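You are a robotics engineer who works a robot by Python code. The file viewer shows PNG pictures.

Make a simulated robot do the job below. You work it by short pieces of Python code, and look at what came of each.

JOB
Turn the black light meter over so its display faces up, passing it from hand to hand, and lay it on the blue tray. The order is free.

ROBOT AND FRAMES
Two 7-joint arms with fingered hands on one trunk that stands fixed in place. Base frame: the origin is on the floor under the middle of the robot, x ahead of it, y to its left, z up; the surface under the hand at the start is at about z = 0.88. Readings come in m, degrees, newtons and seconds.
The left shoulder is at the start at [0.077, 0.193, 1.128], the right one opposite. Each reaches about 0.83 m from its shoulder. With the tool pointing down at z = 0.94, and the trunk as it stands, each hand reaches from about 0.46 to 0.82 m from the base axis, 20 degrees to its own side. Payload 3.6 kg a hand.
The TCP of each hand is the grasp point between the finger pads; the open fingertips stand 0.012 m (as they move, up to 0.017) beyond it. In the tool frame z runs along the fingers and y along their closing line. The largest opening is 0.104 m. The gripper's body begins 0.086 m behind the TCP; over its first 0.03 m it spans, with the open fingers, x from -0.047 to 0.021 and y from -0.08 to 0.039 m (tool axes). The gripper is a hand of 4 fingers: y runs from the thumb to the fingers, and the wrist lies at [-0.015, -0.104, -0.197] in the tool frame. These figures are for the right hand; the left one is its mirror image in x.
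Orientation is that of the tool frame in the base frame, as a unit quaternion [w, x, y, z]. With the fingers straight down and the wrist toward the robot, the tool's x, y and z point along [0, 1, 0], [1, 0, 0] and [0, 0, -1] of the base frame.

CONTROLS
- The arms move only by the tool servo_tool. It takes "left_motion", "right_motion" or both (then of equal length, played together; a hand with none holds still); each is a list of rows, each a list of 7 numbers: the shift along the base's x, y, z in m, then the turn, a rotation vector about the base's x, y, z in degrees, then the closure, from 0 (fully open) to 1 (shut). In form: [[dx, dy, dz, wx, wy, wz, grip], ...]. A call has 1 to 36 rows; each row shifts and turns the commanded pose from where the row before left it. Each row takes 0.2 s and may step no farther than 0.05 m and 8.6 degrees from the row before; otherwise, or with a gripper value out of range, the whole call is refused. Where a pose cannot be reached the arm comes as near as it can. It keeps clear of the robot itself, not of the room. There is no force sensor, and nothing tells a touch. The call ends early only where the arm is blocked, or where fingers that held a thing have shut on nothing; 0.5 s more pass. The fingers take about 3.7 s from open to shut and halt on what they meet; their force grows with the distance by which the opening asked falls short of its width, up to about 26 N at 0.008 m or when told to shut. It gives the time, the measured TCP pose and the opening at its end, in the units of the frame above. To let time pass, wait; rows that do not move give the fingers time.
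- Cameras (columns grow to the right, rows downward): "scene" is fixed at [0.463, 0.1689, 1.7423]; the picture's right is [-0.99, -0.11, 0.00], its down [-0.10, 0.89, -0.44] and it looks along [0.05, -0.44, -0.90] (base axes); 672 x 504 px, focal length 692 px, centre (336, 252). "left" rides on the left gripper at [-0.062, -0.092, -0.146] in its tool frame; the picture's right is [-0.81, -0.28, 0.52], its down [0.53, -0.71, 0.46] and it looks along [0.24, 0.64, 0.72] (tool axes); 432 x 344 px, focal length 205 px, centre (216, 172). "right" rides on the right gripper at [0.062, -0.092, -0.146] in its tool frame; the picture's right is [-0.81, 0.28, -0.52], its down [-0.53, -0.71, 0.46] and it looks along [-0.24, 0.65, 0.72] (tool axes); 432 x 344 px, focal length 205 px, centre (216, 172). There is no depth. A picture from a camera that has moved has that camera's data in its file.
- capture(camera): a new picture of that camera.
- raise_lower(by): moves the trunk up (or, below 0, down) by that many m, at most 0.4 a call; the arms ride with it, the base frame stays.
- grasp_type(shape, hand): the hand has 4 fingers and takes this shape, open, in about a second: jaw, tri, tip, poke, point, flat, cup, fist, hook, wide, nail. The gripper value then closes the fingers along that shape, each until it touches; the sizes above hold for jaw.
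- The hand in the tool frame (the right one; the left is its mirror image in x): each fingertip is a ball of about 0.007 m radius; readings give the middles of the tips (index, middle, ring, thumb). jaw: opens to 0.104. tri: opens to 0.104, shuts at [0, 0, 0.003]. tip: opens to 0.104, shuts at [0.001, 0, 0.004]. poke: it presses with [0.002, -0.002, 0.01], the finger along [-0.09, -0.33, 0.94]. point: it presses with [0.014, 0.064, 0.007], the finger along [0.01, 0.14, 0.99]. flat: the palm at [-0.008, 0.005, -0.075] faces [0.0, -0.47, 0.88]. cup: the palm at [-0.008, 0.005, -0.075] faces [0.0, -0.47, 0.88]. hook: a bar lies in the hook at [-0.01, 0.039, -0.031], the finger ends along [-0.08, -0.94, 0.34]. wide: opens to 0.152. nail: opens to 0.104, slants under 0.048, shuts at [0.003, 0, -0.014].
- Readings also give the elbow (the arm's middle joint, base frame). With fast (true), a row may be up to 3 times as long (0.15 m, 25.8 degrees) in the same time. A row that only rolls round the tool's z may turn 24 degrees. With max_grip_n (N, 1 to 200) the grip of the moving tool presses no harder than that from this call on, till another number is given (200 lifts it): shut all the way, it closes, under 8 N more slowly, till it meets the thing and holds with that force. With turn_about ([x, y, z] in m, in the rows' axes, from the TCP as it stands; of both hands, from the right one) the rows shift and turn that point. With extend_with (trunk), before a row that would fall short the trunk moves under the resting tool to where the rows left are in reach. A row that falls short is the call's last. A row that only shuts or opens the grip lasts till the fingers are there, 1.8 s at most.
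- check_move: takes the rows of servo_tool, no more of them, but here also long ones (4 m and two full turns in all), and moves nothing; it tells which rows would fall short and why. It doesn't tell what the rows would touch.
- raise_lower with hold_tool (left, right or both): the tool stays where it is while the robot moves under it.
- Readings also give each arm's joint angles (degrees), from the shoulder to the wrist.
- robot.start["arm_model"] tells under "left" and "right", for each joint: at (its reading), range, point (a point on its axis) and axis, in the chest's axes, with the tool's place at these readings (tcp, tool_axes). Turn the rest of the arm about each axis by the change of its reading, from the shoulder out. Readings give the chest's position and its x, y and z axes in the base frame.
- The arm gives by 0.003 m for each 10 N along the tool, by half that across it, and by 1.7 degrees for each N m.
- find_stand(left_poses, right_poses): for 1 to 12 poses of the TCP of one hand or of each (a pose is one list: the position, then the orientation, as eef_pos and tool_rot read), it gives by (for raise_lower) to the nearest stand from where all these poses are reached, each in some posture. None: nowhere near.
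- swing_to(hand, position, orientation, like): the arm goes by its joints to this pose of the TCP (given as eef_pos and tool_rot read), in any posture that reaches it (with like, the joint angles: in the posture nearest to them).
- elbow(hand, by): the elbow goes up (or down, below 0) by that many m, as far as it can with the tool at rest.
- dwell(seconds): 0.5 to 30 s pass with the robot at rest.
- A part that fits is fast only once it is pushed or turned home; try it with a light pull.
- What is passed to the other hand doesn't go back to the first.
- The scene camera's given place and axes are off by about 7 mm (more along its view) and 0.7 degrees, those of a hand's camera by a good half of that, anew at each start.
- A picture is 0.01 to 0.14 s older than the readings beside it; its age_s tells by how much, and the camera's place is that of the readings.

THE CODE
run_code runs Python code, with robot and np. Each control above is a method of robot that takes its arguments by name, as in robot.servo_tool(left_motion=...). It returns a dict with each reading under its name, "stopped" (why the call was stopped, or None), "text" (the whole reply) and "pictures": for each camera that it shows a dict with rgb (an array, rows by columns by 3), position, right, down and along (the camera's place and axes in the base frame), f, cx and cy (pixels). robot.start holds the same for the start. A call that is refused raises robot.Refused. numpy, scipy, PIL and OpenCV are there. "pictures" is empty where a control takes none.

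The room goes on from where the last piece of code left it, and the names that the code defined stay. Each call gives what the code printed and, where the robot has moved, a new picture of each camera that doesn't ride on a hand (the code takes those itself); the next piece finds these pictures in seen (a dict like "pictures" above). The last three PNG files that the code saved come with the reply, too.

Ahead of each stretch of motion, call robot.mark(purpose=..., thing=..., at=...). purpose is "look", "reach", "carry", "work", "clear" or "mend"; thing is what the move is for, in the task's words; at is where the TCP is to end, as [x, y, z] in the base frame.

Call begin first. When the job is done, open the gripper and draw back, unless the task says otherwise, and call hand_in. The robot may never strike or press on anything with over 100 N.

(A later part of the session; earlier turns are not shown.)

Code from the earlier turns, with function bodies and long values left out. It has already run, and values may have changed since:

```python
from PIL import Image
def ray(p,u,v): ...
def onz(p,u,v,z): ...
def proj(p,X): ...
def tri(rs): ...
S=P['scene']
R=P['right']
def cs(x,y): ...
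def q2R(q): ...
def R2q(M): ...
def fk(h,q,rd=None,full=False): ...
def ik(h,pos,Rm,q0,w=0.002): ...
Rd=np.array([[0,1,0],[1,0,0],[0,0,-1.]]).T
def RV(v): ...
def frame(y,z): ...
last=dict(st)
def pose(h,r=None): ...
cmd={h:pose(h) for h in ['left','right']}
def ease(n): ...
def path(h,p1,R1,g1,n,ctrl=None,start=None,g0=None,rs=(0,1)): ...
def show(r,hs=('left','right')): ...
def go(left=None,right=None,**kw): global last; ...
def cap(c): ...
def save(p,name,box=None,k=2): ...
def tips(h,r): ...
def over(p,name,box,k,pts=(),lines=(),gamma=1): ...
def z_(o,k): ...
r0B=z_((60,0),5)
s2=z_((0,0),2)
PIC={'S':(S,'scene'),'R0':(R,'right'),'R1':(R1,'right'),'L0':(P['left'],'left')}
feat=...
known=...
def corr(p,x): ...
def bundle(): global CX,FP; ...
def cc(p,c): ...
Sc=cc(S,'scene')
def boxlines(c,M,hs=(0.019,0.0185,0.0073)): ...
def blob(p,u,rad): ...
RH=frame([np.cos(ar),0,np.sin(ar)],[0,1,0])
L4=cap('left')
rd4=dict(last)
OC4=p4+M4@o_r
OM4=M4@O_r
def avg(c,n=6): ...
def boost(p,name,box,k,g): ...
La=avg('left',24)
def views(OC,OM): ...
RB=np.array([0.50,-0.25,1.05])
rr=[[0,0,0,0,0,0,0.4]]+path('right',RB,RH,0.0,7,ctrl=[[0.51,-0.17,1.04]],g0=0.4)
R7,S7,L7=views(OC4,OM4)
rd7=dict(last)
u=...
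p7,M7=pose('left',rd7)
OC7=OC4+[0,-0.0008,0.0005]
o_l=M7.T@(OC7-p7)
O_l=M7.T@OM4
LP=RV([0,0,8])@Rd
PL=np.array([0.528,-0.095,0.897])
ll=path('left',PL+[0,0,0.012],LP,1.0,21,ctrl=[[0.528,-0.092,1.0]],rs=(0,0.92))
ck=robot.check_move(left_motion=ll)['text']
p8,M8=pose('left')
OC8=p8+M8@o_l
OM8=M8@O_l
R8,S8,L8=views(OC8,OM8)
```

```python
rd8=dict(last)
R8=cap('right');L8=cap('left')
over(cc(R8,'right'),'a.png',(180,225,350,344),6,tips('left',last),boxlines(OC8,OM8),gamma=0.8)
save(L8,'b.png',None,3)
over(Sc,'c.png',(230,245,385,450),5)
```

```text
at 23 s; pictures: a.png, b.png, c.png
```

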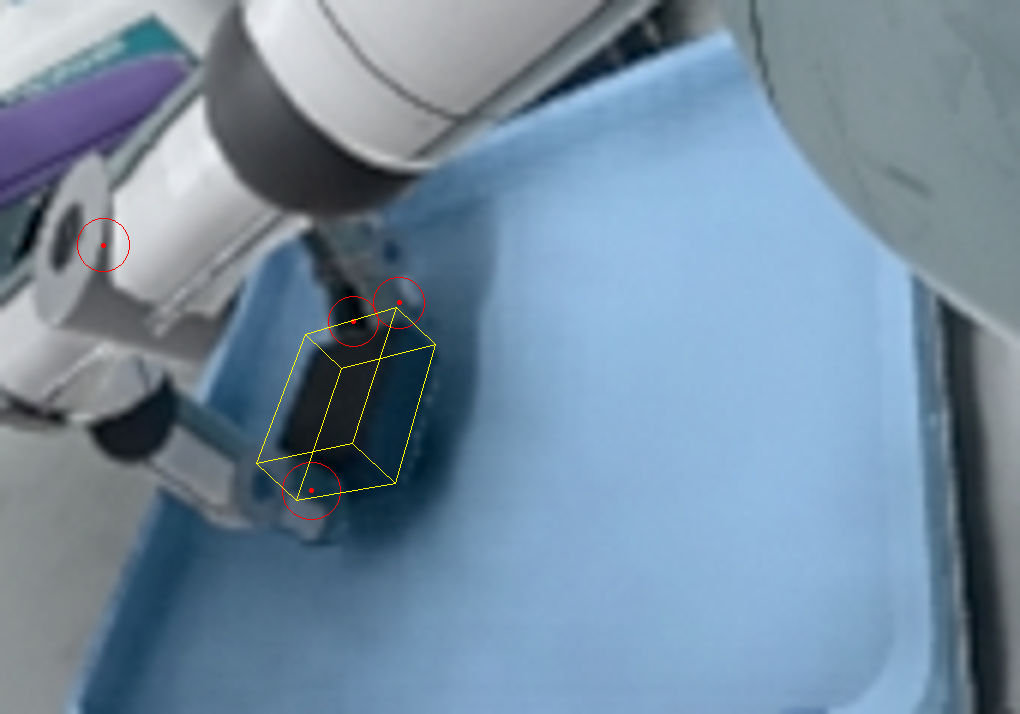

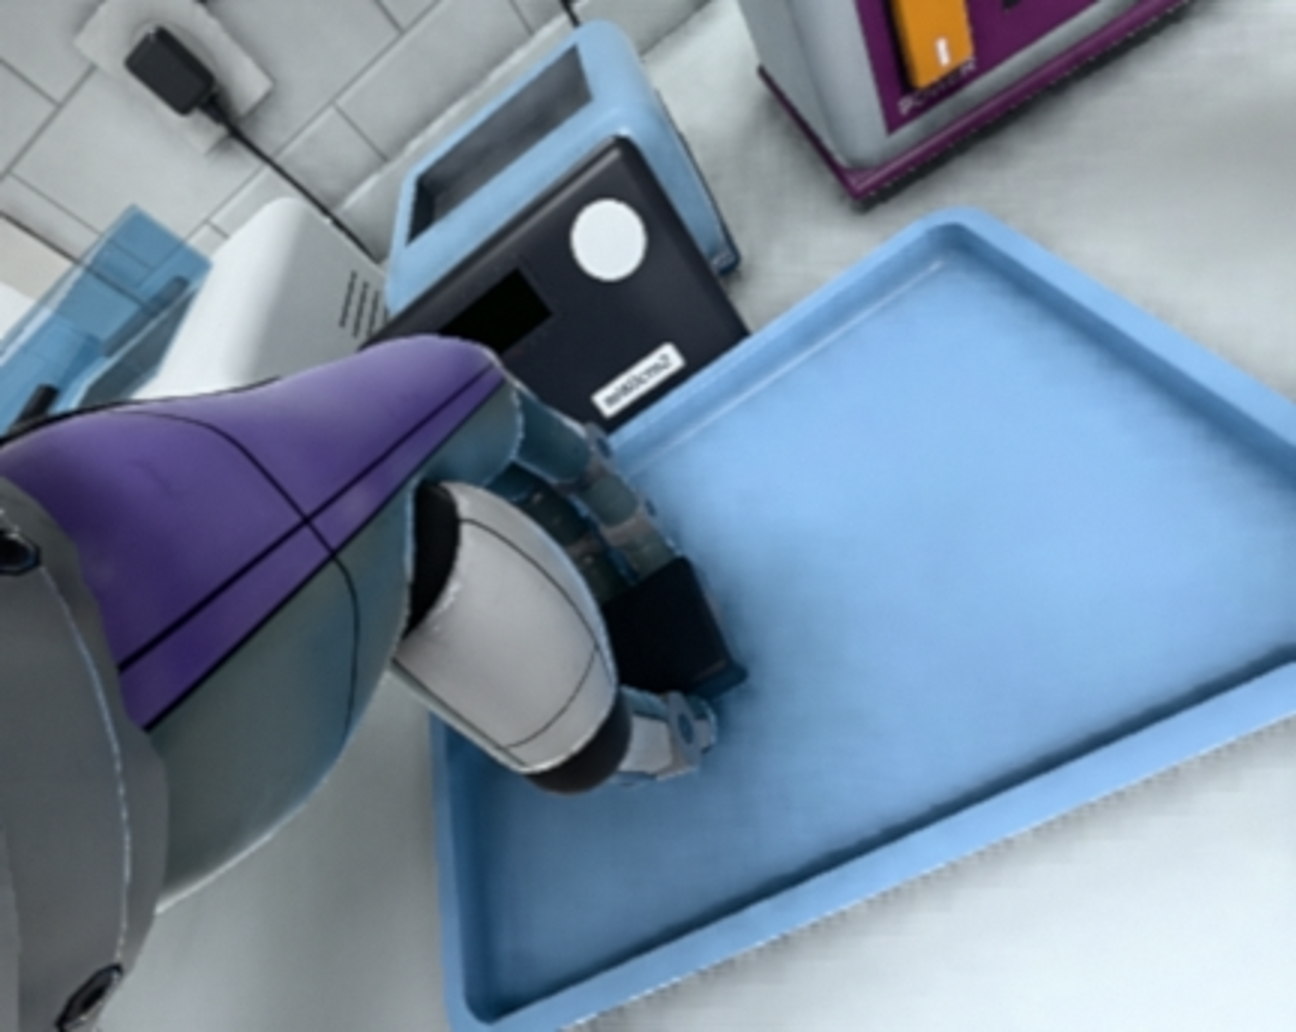

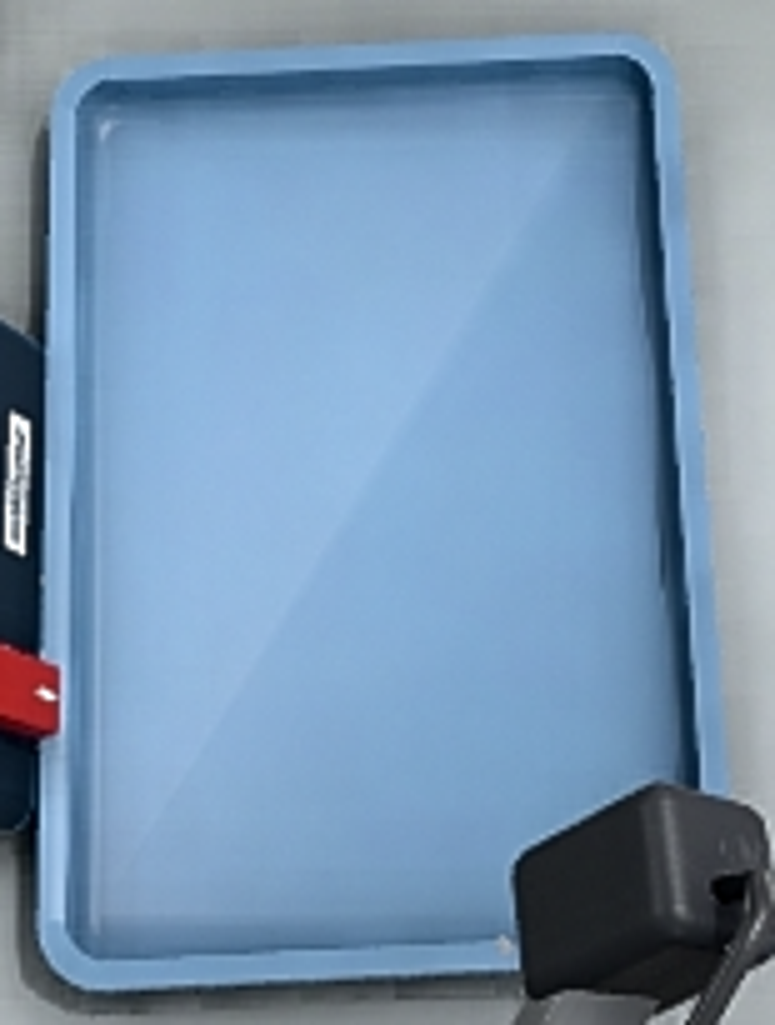

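```python
s3=z_((0,0),3); sT=z_((230,245),5); lA=z_((170,140),6)
PIC['L8']=(L8,'left'); PIC['L4']=(L4,'left')
feat['disc']['L8']=s3(609,239); feat['disc']['L4']=s3(866,373)
feat['sw']['L8']=s3(943,51); feat['base1']['L8']=s3(858,201); feat['win1']['L8']=s3(592,96); feat['win1']['L4']=s3(998,303); feat['win3']['L4']=s3(975,110); feat['win3']['L8']=s3(408,245)
feat['floor']={'S':sT(105,127),'L8':s3(938,262),'R0':r0B(437,767),'L4':lA(595,54)}
t4=tips('left',rd4)
known+= [('L4',t4[0],lA(238,163),1.2),('L4',t4[1],lA(157,219),1.2)]
bundle()
```

```text
[[-0.0014  0.      0.0089  0.3299 -0.2614  1.0747]
 [ 0.0015  0.0017  0.0016 -0.515   0.2615  0.0329]
 [-0.0023  0.0002  0.0056 -0.1207  0.5254 -0.2267]] rms 0.6079871117657802
start [ 0.6744 -0.3551  0.9349] [0.0012 0.0009 0.0013]
sw [ 0.6694 -0.2455  0.9277] [0.001  0.0007 0.0008]
base1 [ 0.6795 -0.2102  0.8901] [0.0011 0.0007 0.001 ]
base2 [ 0.6786 -0.3896  0.893 ] [0.0013 0.0011 0.0016]
lid1 [ 0.7099 -0.2453  0.9816] [0.001  0.0008 0.001 ]
lid2 [ 0.7091 -0.355   0.9825] [0.0011 0.0009 0.0011]
lid3 [ 0.7902 -0.3554  1.0016] [0.0012 0.0011 0.0011]
lid4 [ 0.7913 -0.2461  0.9994] [0.0015 0.0014 0.0021]
pan1 [ 0.6793 -0.227   0.9653] [0.001  0.0008 0.001 ]
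disc [ 0.6506 -0.1272  0.9494] [0.0007 0.0005 0.0006]
win1 [ 0.7169 -0.1396  0.9652] [0.0009 0.0007 0.0008]
win2 [ 0.7855 -0.1401  0.9631] [0.0014 0.0011 0.0019]
win3 [ 0.7176 -0.0418  0.9643] [0.0009 0.0007 0.0008]
win4 [ 0.786  -0.0419  0.9627] [0.0015 0.0009 0.0018]
circ [ 0.4701 -0.4084  0.8945] [0.0008 0.0008 0.0015]
label [ 0.47   -0.3946  0.8942] [0.0008 0.0007 0.0014]
floor [ 0.6266 -0.2176  0.889 ] [0.001  0.0008 0.0012]
[ 0.3  0.5 -0.6  0.7  0.7 -1.   1.1 -0.  -0.5 -0.1 -0.1 -0.  -0.5  0.3
  0.2  0.8 -0.6 -0.2  1.1  0.8  1.1  1. ]
at 23 s; pictures: none, as the robot has not moved
```

```python
robot.mark(purpose='carry',thing='black light meter',at=[0.529,-0.095,0.898])
r=go(left=[[0,0,-0.004,0,0,0,1],[0,0,-0.004,0,0,0,1],[0,0,-0.002,0,0,0,1],[0,0,-0.001,0,0,0,1]])
print(cmd['left'][0])
R9=cap('right');L9=cap('left')
def pair(a,b,name,box,k,g=0.6):
    ims=[Image.fromarray((255*(p['rgb']/255.)**g).astype(np.uint8)).crop(box) for p in (a,b)]
    W=Image.new('RGB',(ims[0].width*2*k,ims[0].height*k))
    for i,m in enumerate(ims): W.paste(m.resize((m.width*k,m.height*k),Image.BICUBIC),(i*m.width*k,0))
    W.save(name)
pair(R8,R9,'a.png',(210,255,280,330),9); pair(L8,L9,'b.png',(190,160,265,265),8)
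```

```text
t 24.0 stopped None
left [0.5284, -0.0944, 0.8984] [0.001, 0.656, 0.755, 0.001] open 0.0345 [[-0.0095, 0.0239, 0.0039], [0.0094, 0.0227, 0.0044], [0.0243, -0.0033, -0.0661], [0.0, -0.027, 0.0028]] [119.7, 5.2, -94.7, 94.6, 51.6, -90.8, 98.8] [0.3907, 0.1917, 1.1185]
right [0.4988, -0.2499, 1.0518] [-0.429, 0.432, 0.56, 0.562] open 0.0982 [[0.0092, 0.057, 0.0032], [-0.0074, 0.0568, 0.0034], [-0.0244, -0.0067, -0.0551], [-0.0001, -0.06, 0.002]] [43.1, 30.4, 23.5, 100.8, 113.1, -68.8, 19.6] [0.1583, -0.3625, 0.8764]
[ 0.528 -0.095  0.898]
at 24 s; pictures: scene, a.png, b.png
```

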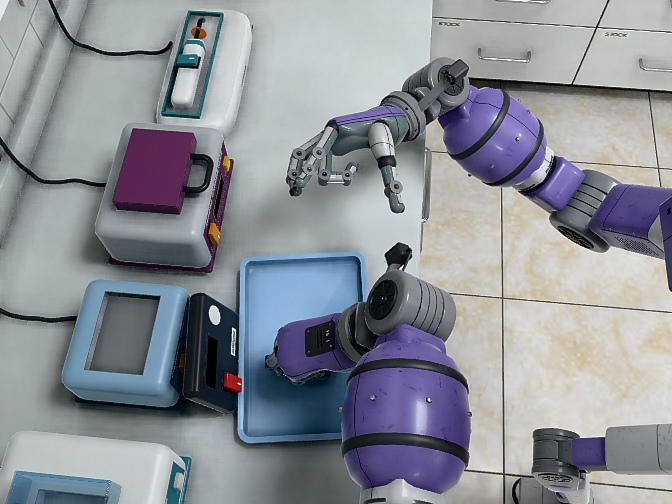

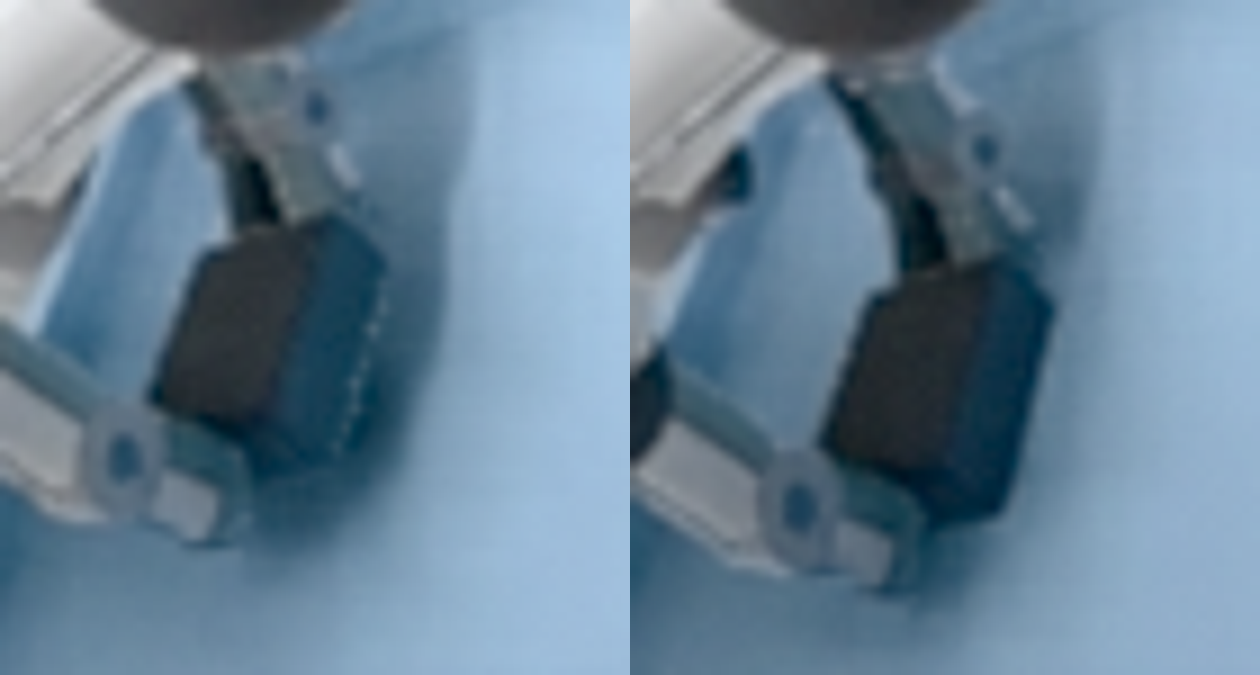

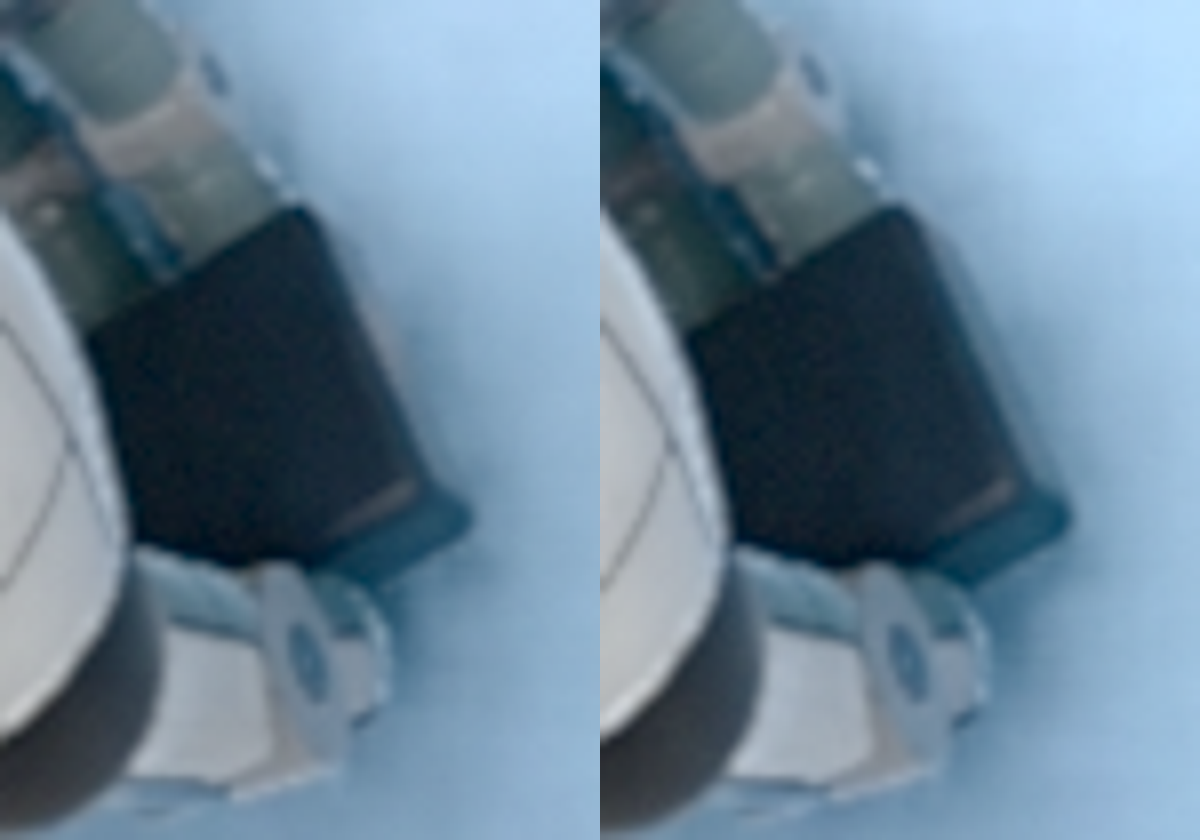

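```python
robot.mark(purpose='carry',thing='black light meter',at=[0.528,-0.095,0.896])
r=go(left=[[0,0,-0.002,0,0,0,1]])
E=np.array([0.53,0.09,1.07])
ll=[[0,0,0,0,0,0,0.42]]+path('left',E,LP,0.0,11,ctrl=[[0.528,-0.095,0.99],[0.528,-0.07,1.05]],g0=0.42)
ck=robot.check_move(left_motion=ll)['text']; print(ck)
assert ck.startswith('every row') and r['stopped'] is None
robot.mark(purpose='clear',thing='black light meter',at=list(map(float,E)))
r=go(left=ll)
SF=cap('scene');RF=cap('right')
pair(S,SF,'a.png',(0,0,440,504),2,1.0); save(RF,'b.png',(180,225,350,344),6); save(SF,'c.png',(230,245,385,450),5)
```

```text
t 24.4 stopped None
left [0.5288, -0.096, 0.897] [0.002, 0.656, 0.755, 0.001] open 0.0346 [[-0.0095, 0.0239, 0.0039], [0.0094, 0.0227, 0.0044], [0.0243, -0.0033, -0.0661], [0.0, -0.027, 0.0028]] [119.6, 5.2, -94.7, 94.6, 51.4, -90.7, 98.9] [0.3907, 0.1917, 1.1185]
right [0.4987, -0.2499, 1.0519] [-0.429, 0.432, 0.56, 0.562] open 0.0982 [[0.0092, 0.057, 0.0032], [-0.0074, 0.0568, 0.0034], [-0.0244, -0.0067, -0.0551], [-0.0001, -0.06, 0.002]] [43.1, 30.4, 23.5, 100.8, 113.1, -68.8, 19.6] [0.1583, -0.3625, 0.8764]
every row is in reach
left fingertips at the last pose, as now bent (base frame): [[0.554, 0.084, 1.066], [0.552, 0.102, 1.066], [0.523, 0.114, 1.136], [0.504, 0.086, 1.067]]
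t 28.3 stopped None
left [0.53, 0.0901, 1.0696] [0.001, 0.656, 0.755, 0.0] open 0.0983 [[-0.0079, 0.0575, 0.0035], [0.0092, 0.0592, 0.0041], [0.0253, -0.0071, -0.0543], [-0.0004, -0.0581, 0.0021]] [133.7, 36.7, -79.1, 111.3, 69.3, -97.8, 78.4] [0.3377, 0.3555, 1.1917]
right [0.4989, -0.2499, 1.0518] [-0.429, 0.432, 0.56, 0.562] open 0.0982 [[0.0092, 0.057, 0.0032], [-0.0074, 0.0568, 0.0034], [-0.0244, -0.0067, -0.0551], [-0.0001, -0.06, 0.002]] [43.0, 30.5, 23.4, 100.8, 113.3, -68.6, 19.6] [0.1577, -0.3599, 0.8771]
at 28 s; pictures: scene, a.png, b.png, c.png
```

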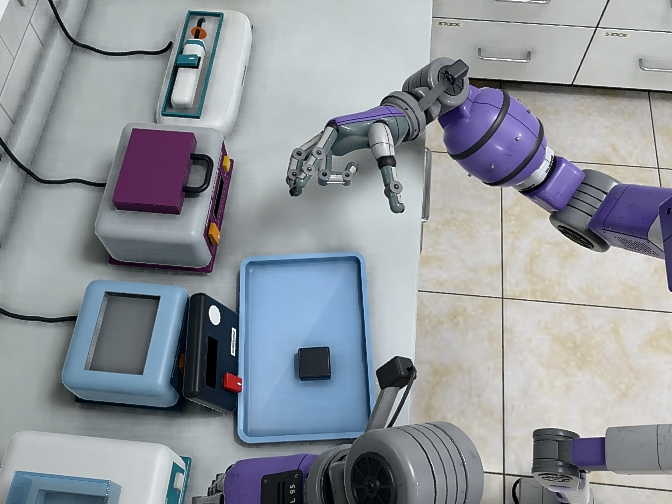

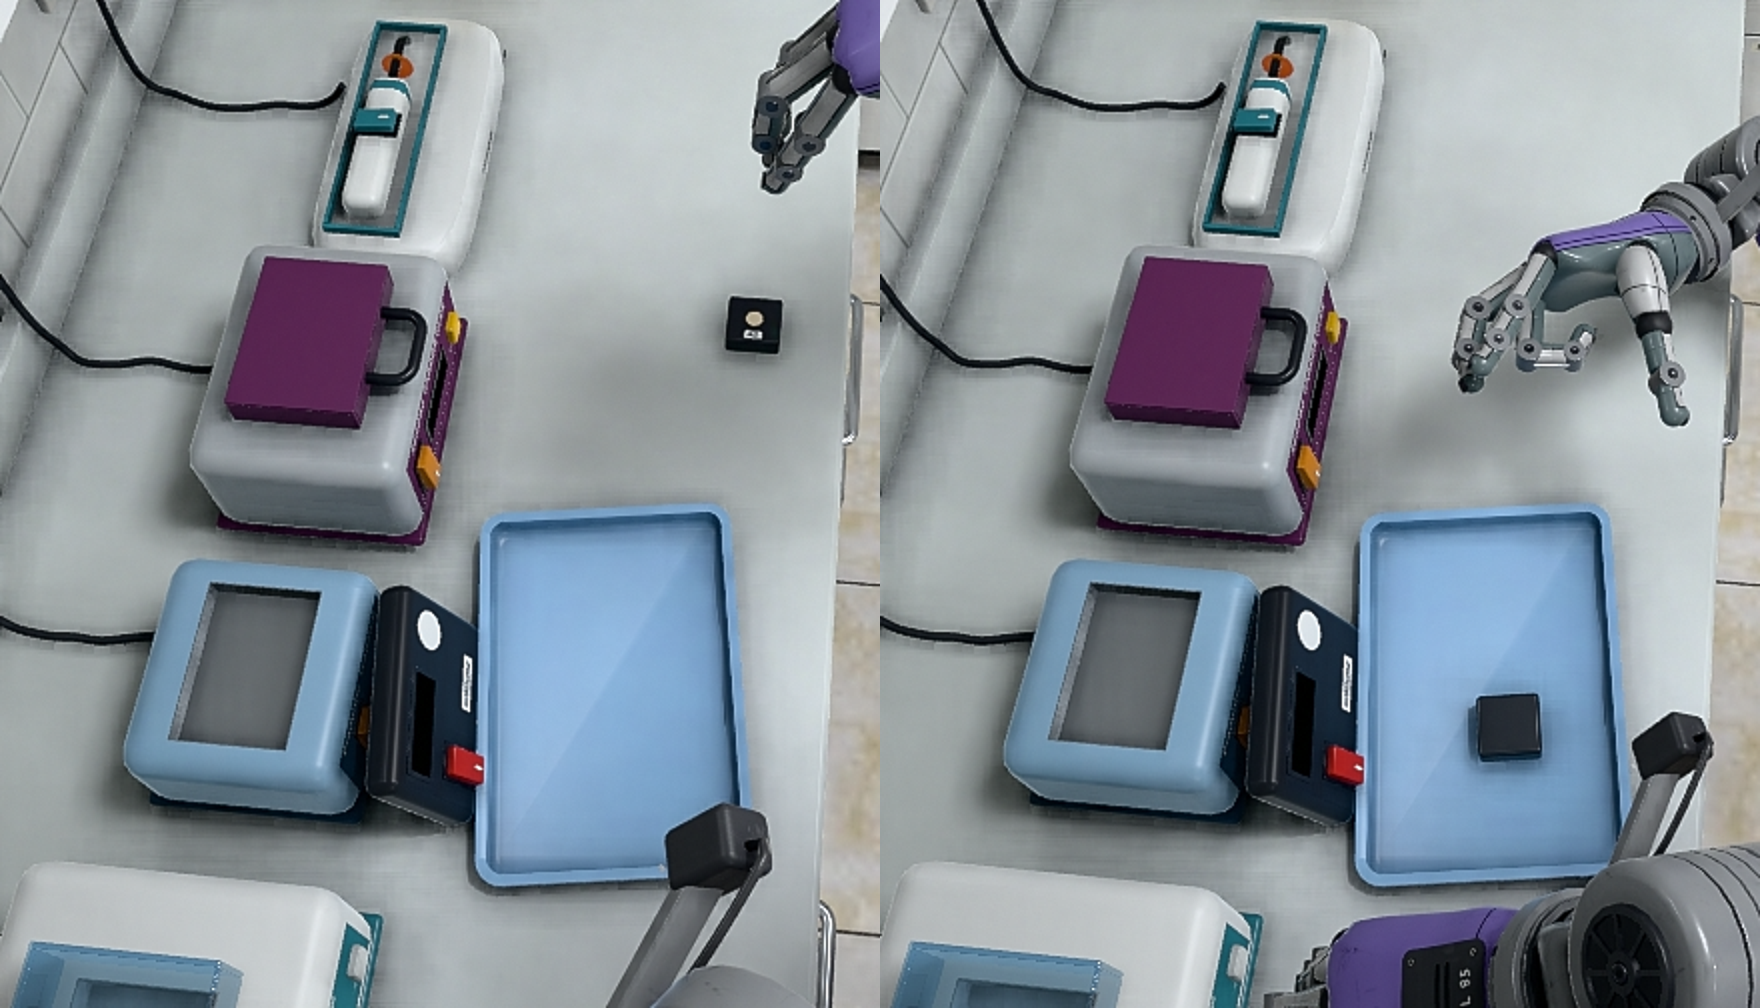

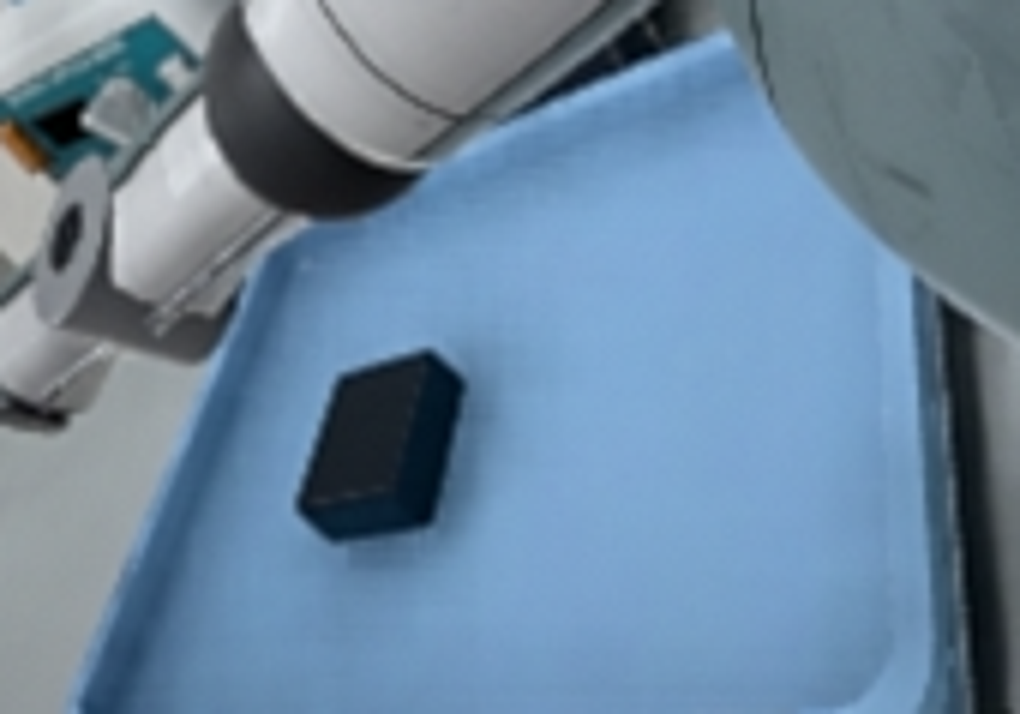

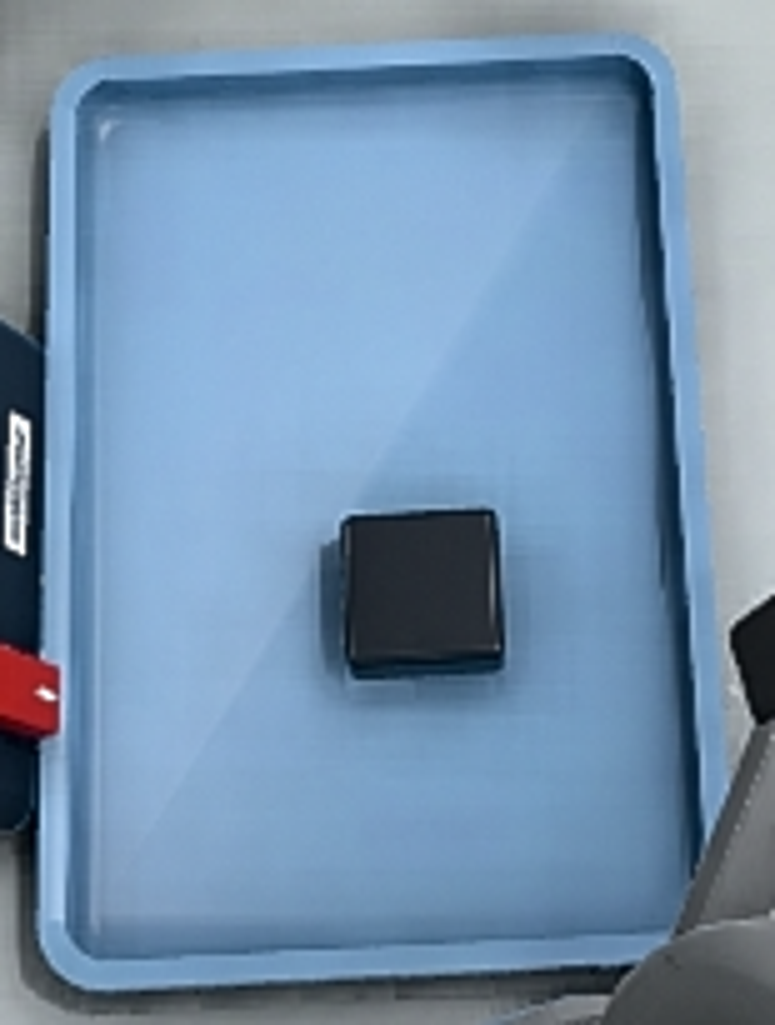

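```python
Sc=cc(S,'scene')
LF=avg('left',8); SFa=avg('scene',12)
LF['rgb']=LF['rgb'].astype(np.uint8); SFa['rgb']=SFa['rgb'].astype(np.uint8)
save(LF,'a.png',None,3)
over(SFa,'b.png',(150,275,260,425),8,gamma=0.6)
Image.fromarray(La['rgb'].astype(np.uint8)).crop((280,160,432,300)).resize((1216,1120),Image.LANCZOS).save('c.png')
L4c=cc(L4,'left')
print('yellow',[onz(L4c,*s3(*u),z) for u,z in [((985,665),0.88),((1040,630),0.94)]])
print('bowl',tri([ray(L4c,*s3(915,780)),ray(cc(R,'right'),*s2(715,640))]))
```

```text
yellow [array([ 0.6943, -0.9182,  0.88  ]), array([ 0.7413, -0.728 ,  0.94  ])]
bowl (array([ 0.4965, -0.945 ,  0.9233]), [np.float64(0.003554212784548155), np.float64(0.003554212784547872)])
at 28 s; pictures: a.png, b.png, c.png
```

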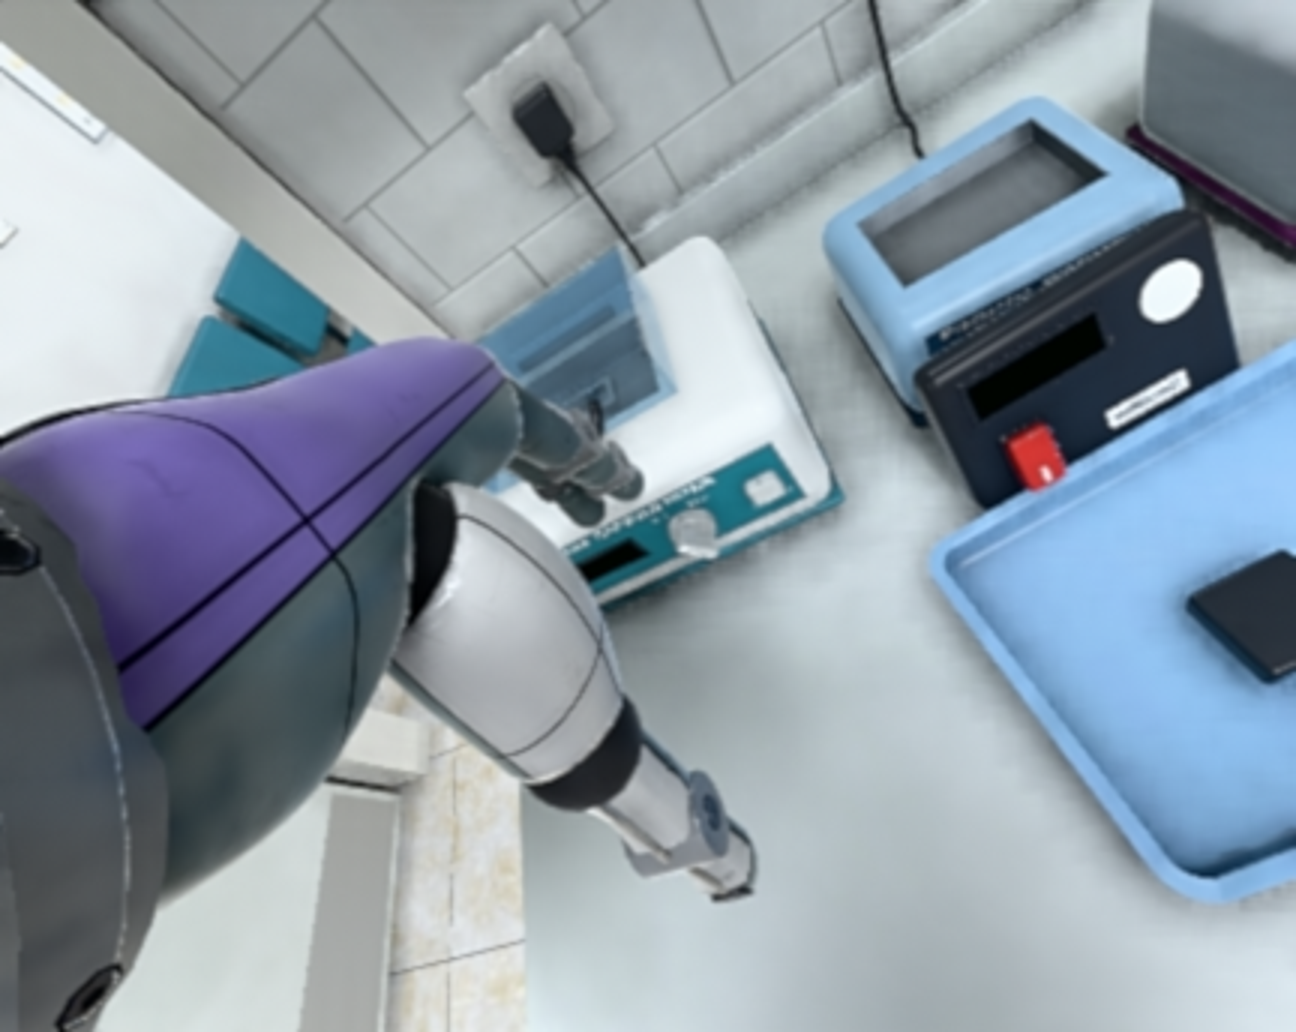

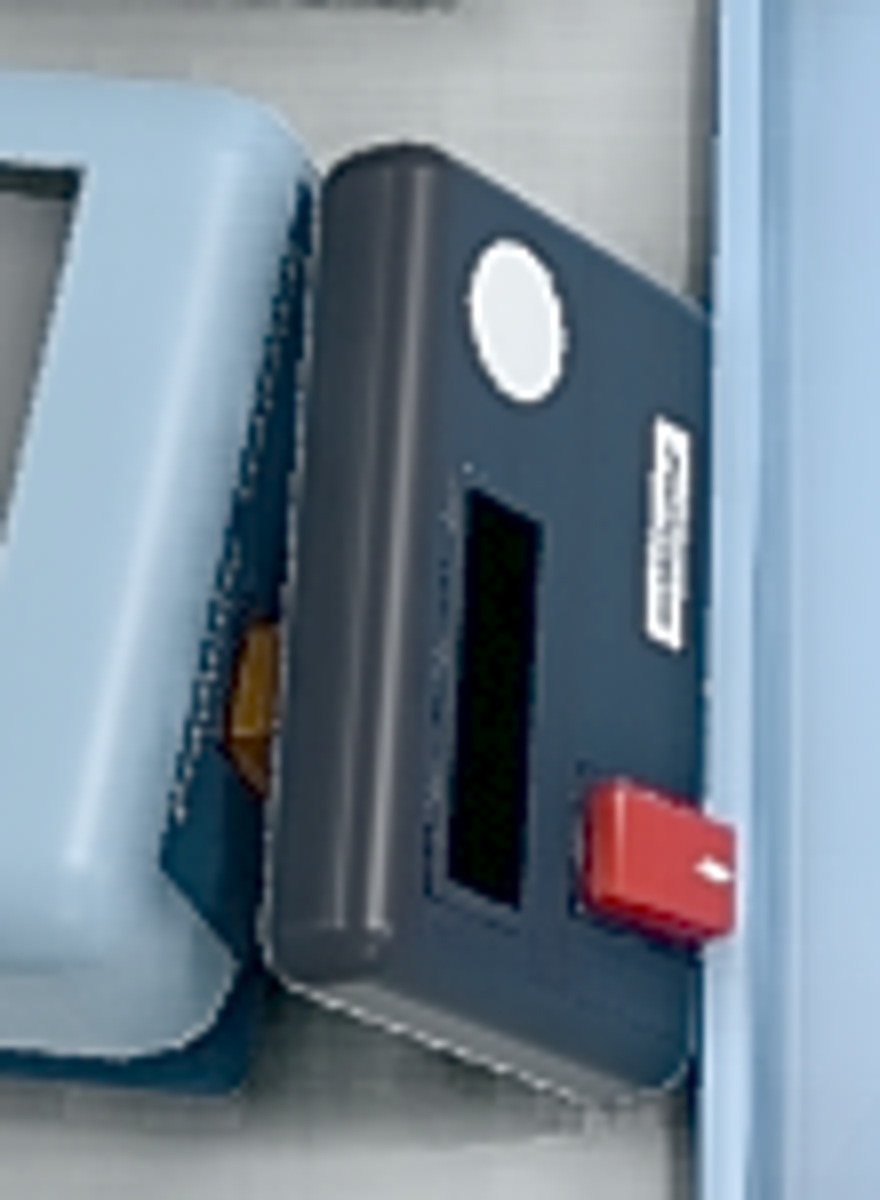

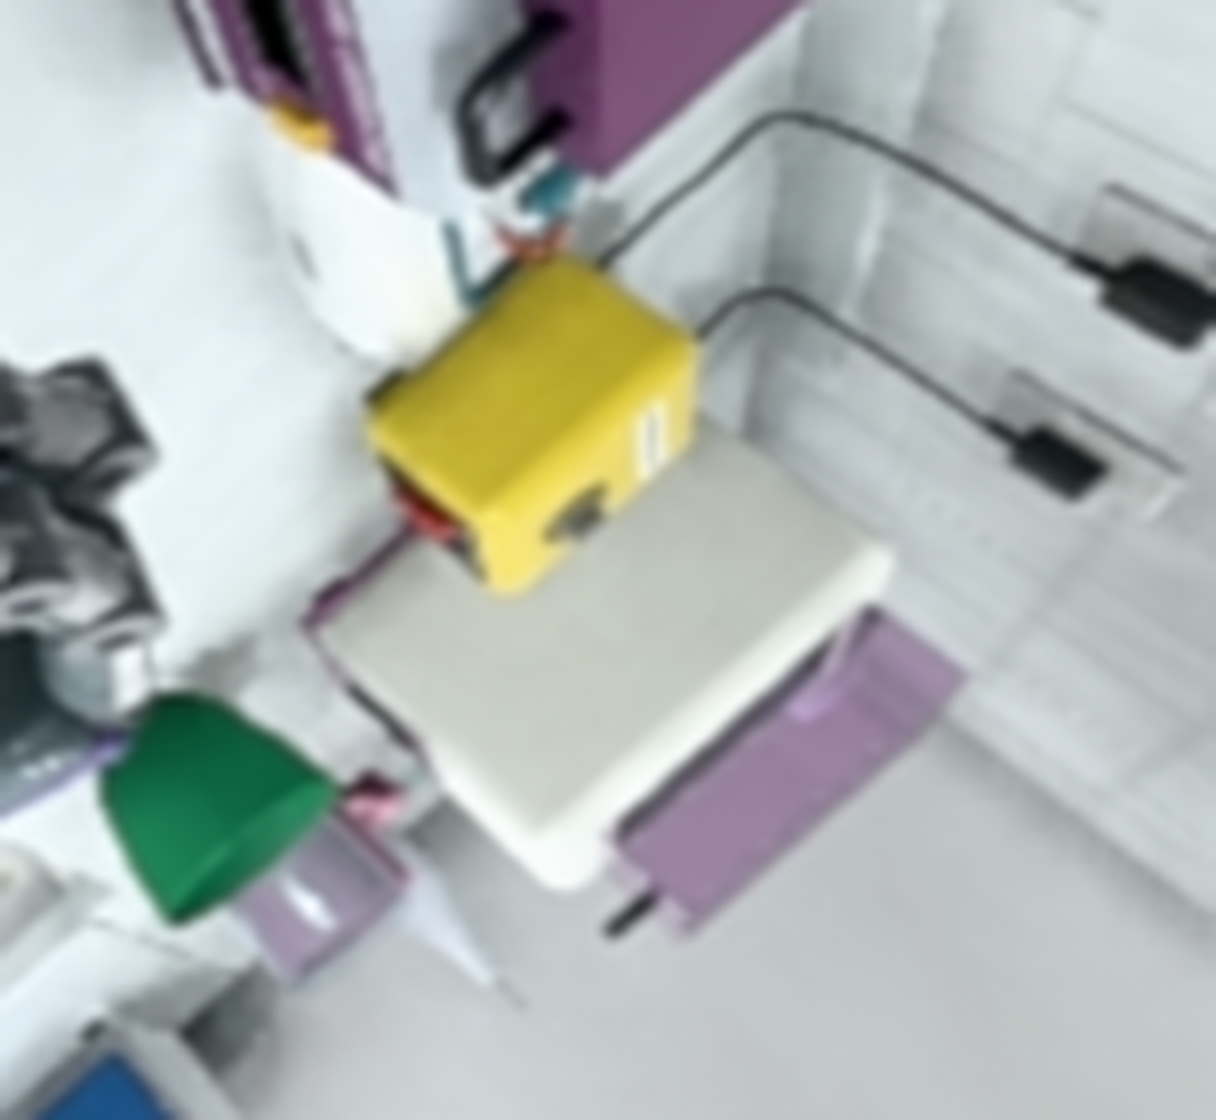

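```python
La8=dict(La); La8['rgb']=La['rgb'].astype(np.uint8)
over(LF,'a.png',(290,55,425,185),8,gamma=0.55)
over(La8,'b.png',(205,20,335,145),8,gamma=0.55)
over(L8,'c.png',(110,30,265,160),7,gamma=0.55)
```

```text
at 28 s; pictures: a.png, b.png, c.png
```

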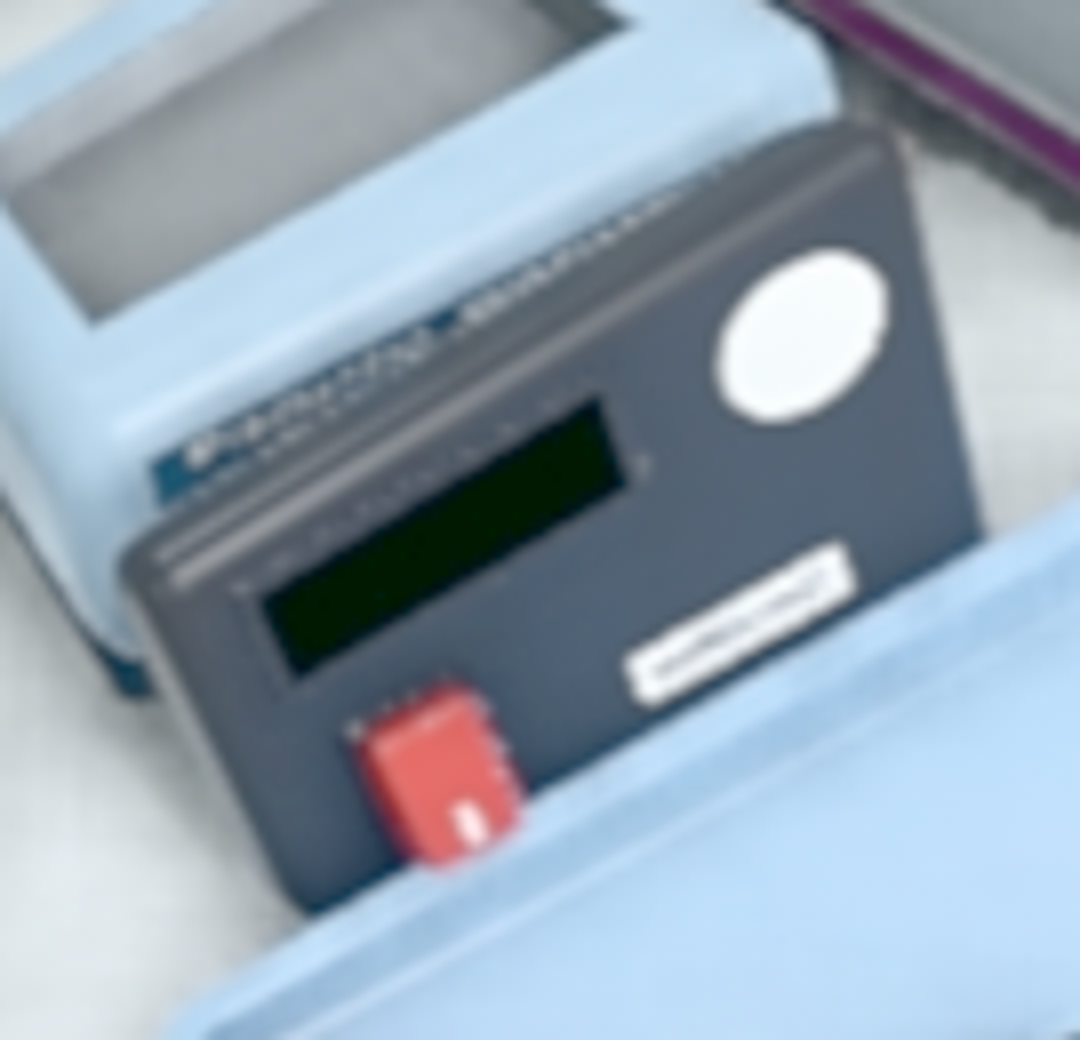

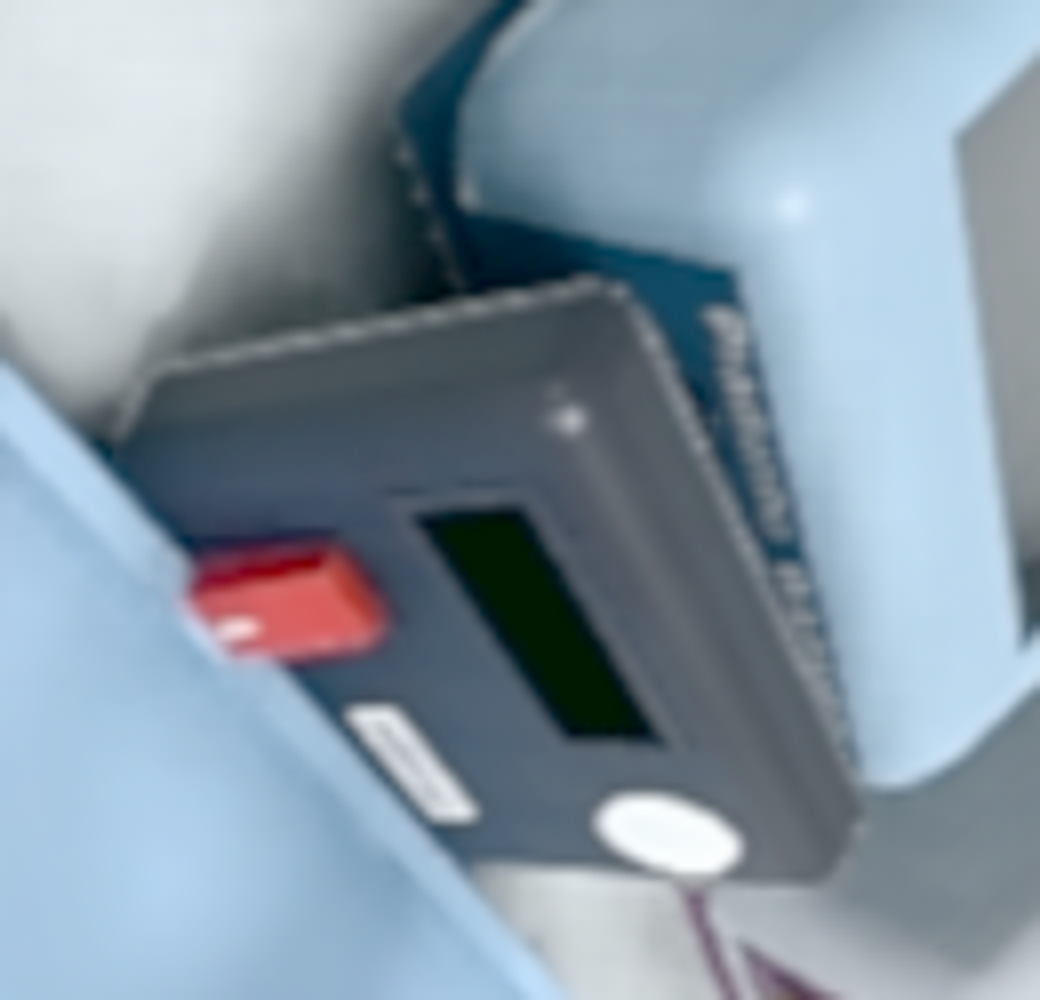

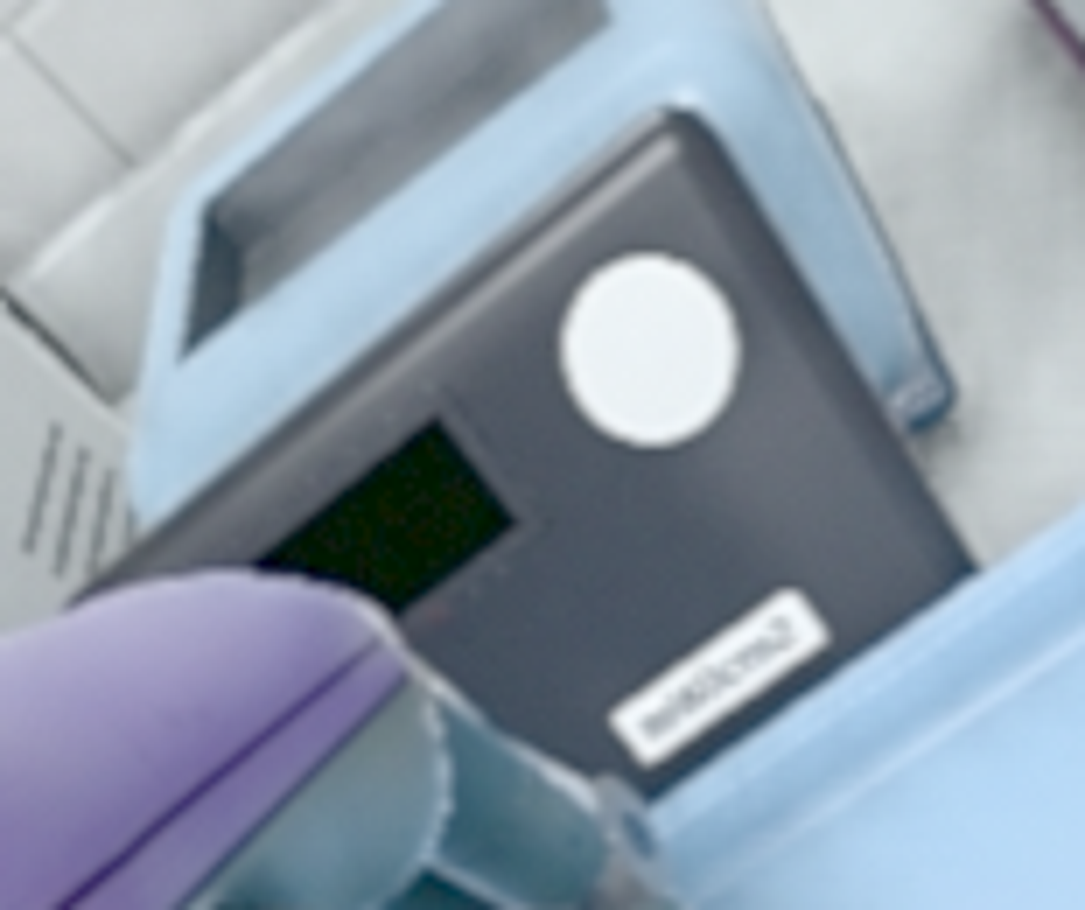

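```python
PIC['LF']=(LF,'left')
fA=z_((290,55),8); l4=z_((205,20),8); l8=z_((110,30),7); sM=z_((150,275),8)
feat.pop('floor',None)
feat['disc'].update({'LF':fA(802,336),'L4':l4(668,834),'L8':l8(650,350),'S':sM(517,320)})
feat['win1']['LF']=fA(640,24); feat['win3']['LF']=fA(93,328)
feat['d_tl']={'LF':fA(260,598),'L4':l4(523,508),'S':sM(447,874),'R0':r0B(127,415)}
feat['d_tr']={'LF':fA(599,396),'L4':l4(666,745),'L8':l8(438,416),'S':sM(470,487),'R0':r0B(270,494)}
feat['d_br']={'LF':fA(630,486),'L4':l4(568,740),'L8':l8(518,521),'S':sM(543,521),'R0':r0B(256,533)}
feat['d_bl']={'LF':fA(299,680),'L4':l4(412,515),'S':sM(520,912),'R0':r0B(115,455)}
feat['l_tl']={'LF':fA(623,660),'L4':l4(391,704),'L8':l8(606,720),'S':sM(645,636)}
feat['l_tr']={'LF':fA(841,540),'L4':l4(481,819),'L8':l8(793,586),'S':sM(659,418)}
feat['l_br']={'LF':fA(859,590),'L4':l4(433,823),'L8':l8(834,638),'S':sM(692,434)}
feat['l_bl']={'LF':fA(643,708),'L4':l4(343,707),'L8':l8(648,770),'S':sM(680,652)}
feat['rsw']={'LF':fA(469,823),'L4':l4(236,630),'S':sM(714,869),'R0':r0B(116,559)}
feat['bpan']={'LF':fA(147,462),'L4':l4(738,272),'S':sM(160,862)}
feat['bbase']={'L4':l4(396,110),'S':sM(243,1090)}
bundle()
Q=np.array([FP[n] for n in ['d_tl','d_tr','d_br','d_bl','l_tl','l_tr','l_br','l_bl','disc']])
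c=Q.mean(0); n=np.linalg.svd(Q-c)[2][2]; n*=-np.sign(n[0]); print(n,(Q-c)@n,np.degrees(np.arcsin(n[2])),np.degrees(np.arctan2(-n[1],-n[0])))
w=FP['d_tl']-FP['d_tr']+FP['d_bl']-FP['d_br']; print(w/np.linalg.norm(w))
```

```text
[[-0.0012 -0.0005  0.0089  0.2944 -0.2779  1.1185]
 [ 0.0015  0.0016  0.0015 -0.527   0.2459  0.1114]
 [-0.002   0.0001  0.0052 -0.0561  0.442  -0.0479]] rms 0.5474725023525094
start [ 0.6743 -0.3551  0.935 ] [0.0011 0.0009 0.0013]
sw [ 0.6692 -0.2458  0.928 ] [0.0009 0.0006 0.0008]
base1 [ 0.6794 -0.2104  0.8904] [0.001  0.0006 0.001 ]
base2 [ 0.6785 -0.3896  0.8931] [0.0013 0.0011 0.0016]
lid1 [ 0.7099 -0.2454  0.9818] [0.001  0.0008 0.0009]
lid2 [ 0.709  -0.3551  0.9826] [0.0011 0.0009 0.0011]
lid3 [ 0.7901 -0.3556  1.0017] [0.0011 0.001  0.0011]
lid4 [ 0.7912 -0.2462  0.9996] [0.0014 0.0014 0.0021]
pan1 [ 0.6793 -0.2271  0.9655] [0.0009 0.0007 0.0009]
disc [ 0.6507 -0.1273  0.9494] [0.0007 0.0005 0.0005]
win1 [ 0.717  -0.14    0.9654] [0.0009 0.0006 0.0007]
win2 [ 0.7855 -0.1403  0.9632] [0.0013 0.0011 0.0018]
win3 [ 0.7179 -0.0419  0.9647] [0.0009 0.0006 0.0007]
win4 [ 0.7861 -0.042   0.963 ] [0.0014 0.0009 0.0018]
circ [ 0.47   -0.4082  0.8946] [0.0008 0.0008 0.0015]
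label [ 0.4699 -0.3944  0.8943] [0.0008 0.0007 0.0014]
d_tl [ 0.6432 -0.0387  0.9604] [0.0009 0.0006 0.001 ]
d_tr [ 0.6505 -0.0966  0.9598] [0.0008 0.0006 0.0007]
d_br [ 0.6432 -0.0977  0.9429] [0.0008 0.0006 0.0008]
d_bl [ 0.636  -0.0393  0.9431] [0.0009 0.0006 0.0011]
l_tl [ 0.6309 -0.0906  0.9123] [0.0009 0.0006 0.0009]
l_tr [ 0.6348 -0.1272  0.9128] [0.0009 0.0006 0.0009]
l_br [ 0.6304 -0.1285  0.903 ] [0.0009 0.0006 0.001 ]
l_bl [ 0.6266 -0.0916  0.9022] [0.0009 0.0006 0.0009]
rsw [ 0.6149 -0.0563  0.9096] [0.0009 0.0007 0.0013]
bpan [ 0.6854 -0.0371  0.9588] [0.0011 0.0008 0.0014]
bbase [ 0.6848 -0.0202  0.8921] [0.0015 0.0013 0.003 ]
[ 0.4  0.5 -0.5  0.8  0.8 -1.   1.1 -0.1 -0.5 -0.1  0.   0.  -0.4  0.3
  0.1  0.9 -0.7 -0.2  1.1  1.1  1.1  1.3]
[-0.9182 -0.118   0.3782] [ 0.0001 -0.      0.0004  0.0002 -0.0007  0.0002  0.0007 -0.0004 -0.0005] 22.222591126839916 7.325283076038122
[-0.1249  0.9922  0.0064]
at 28 s; pictures: none, as the robot has not moved
```

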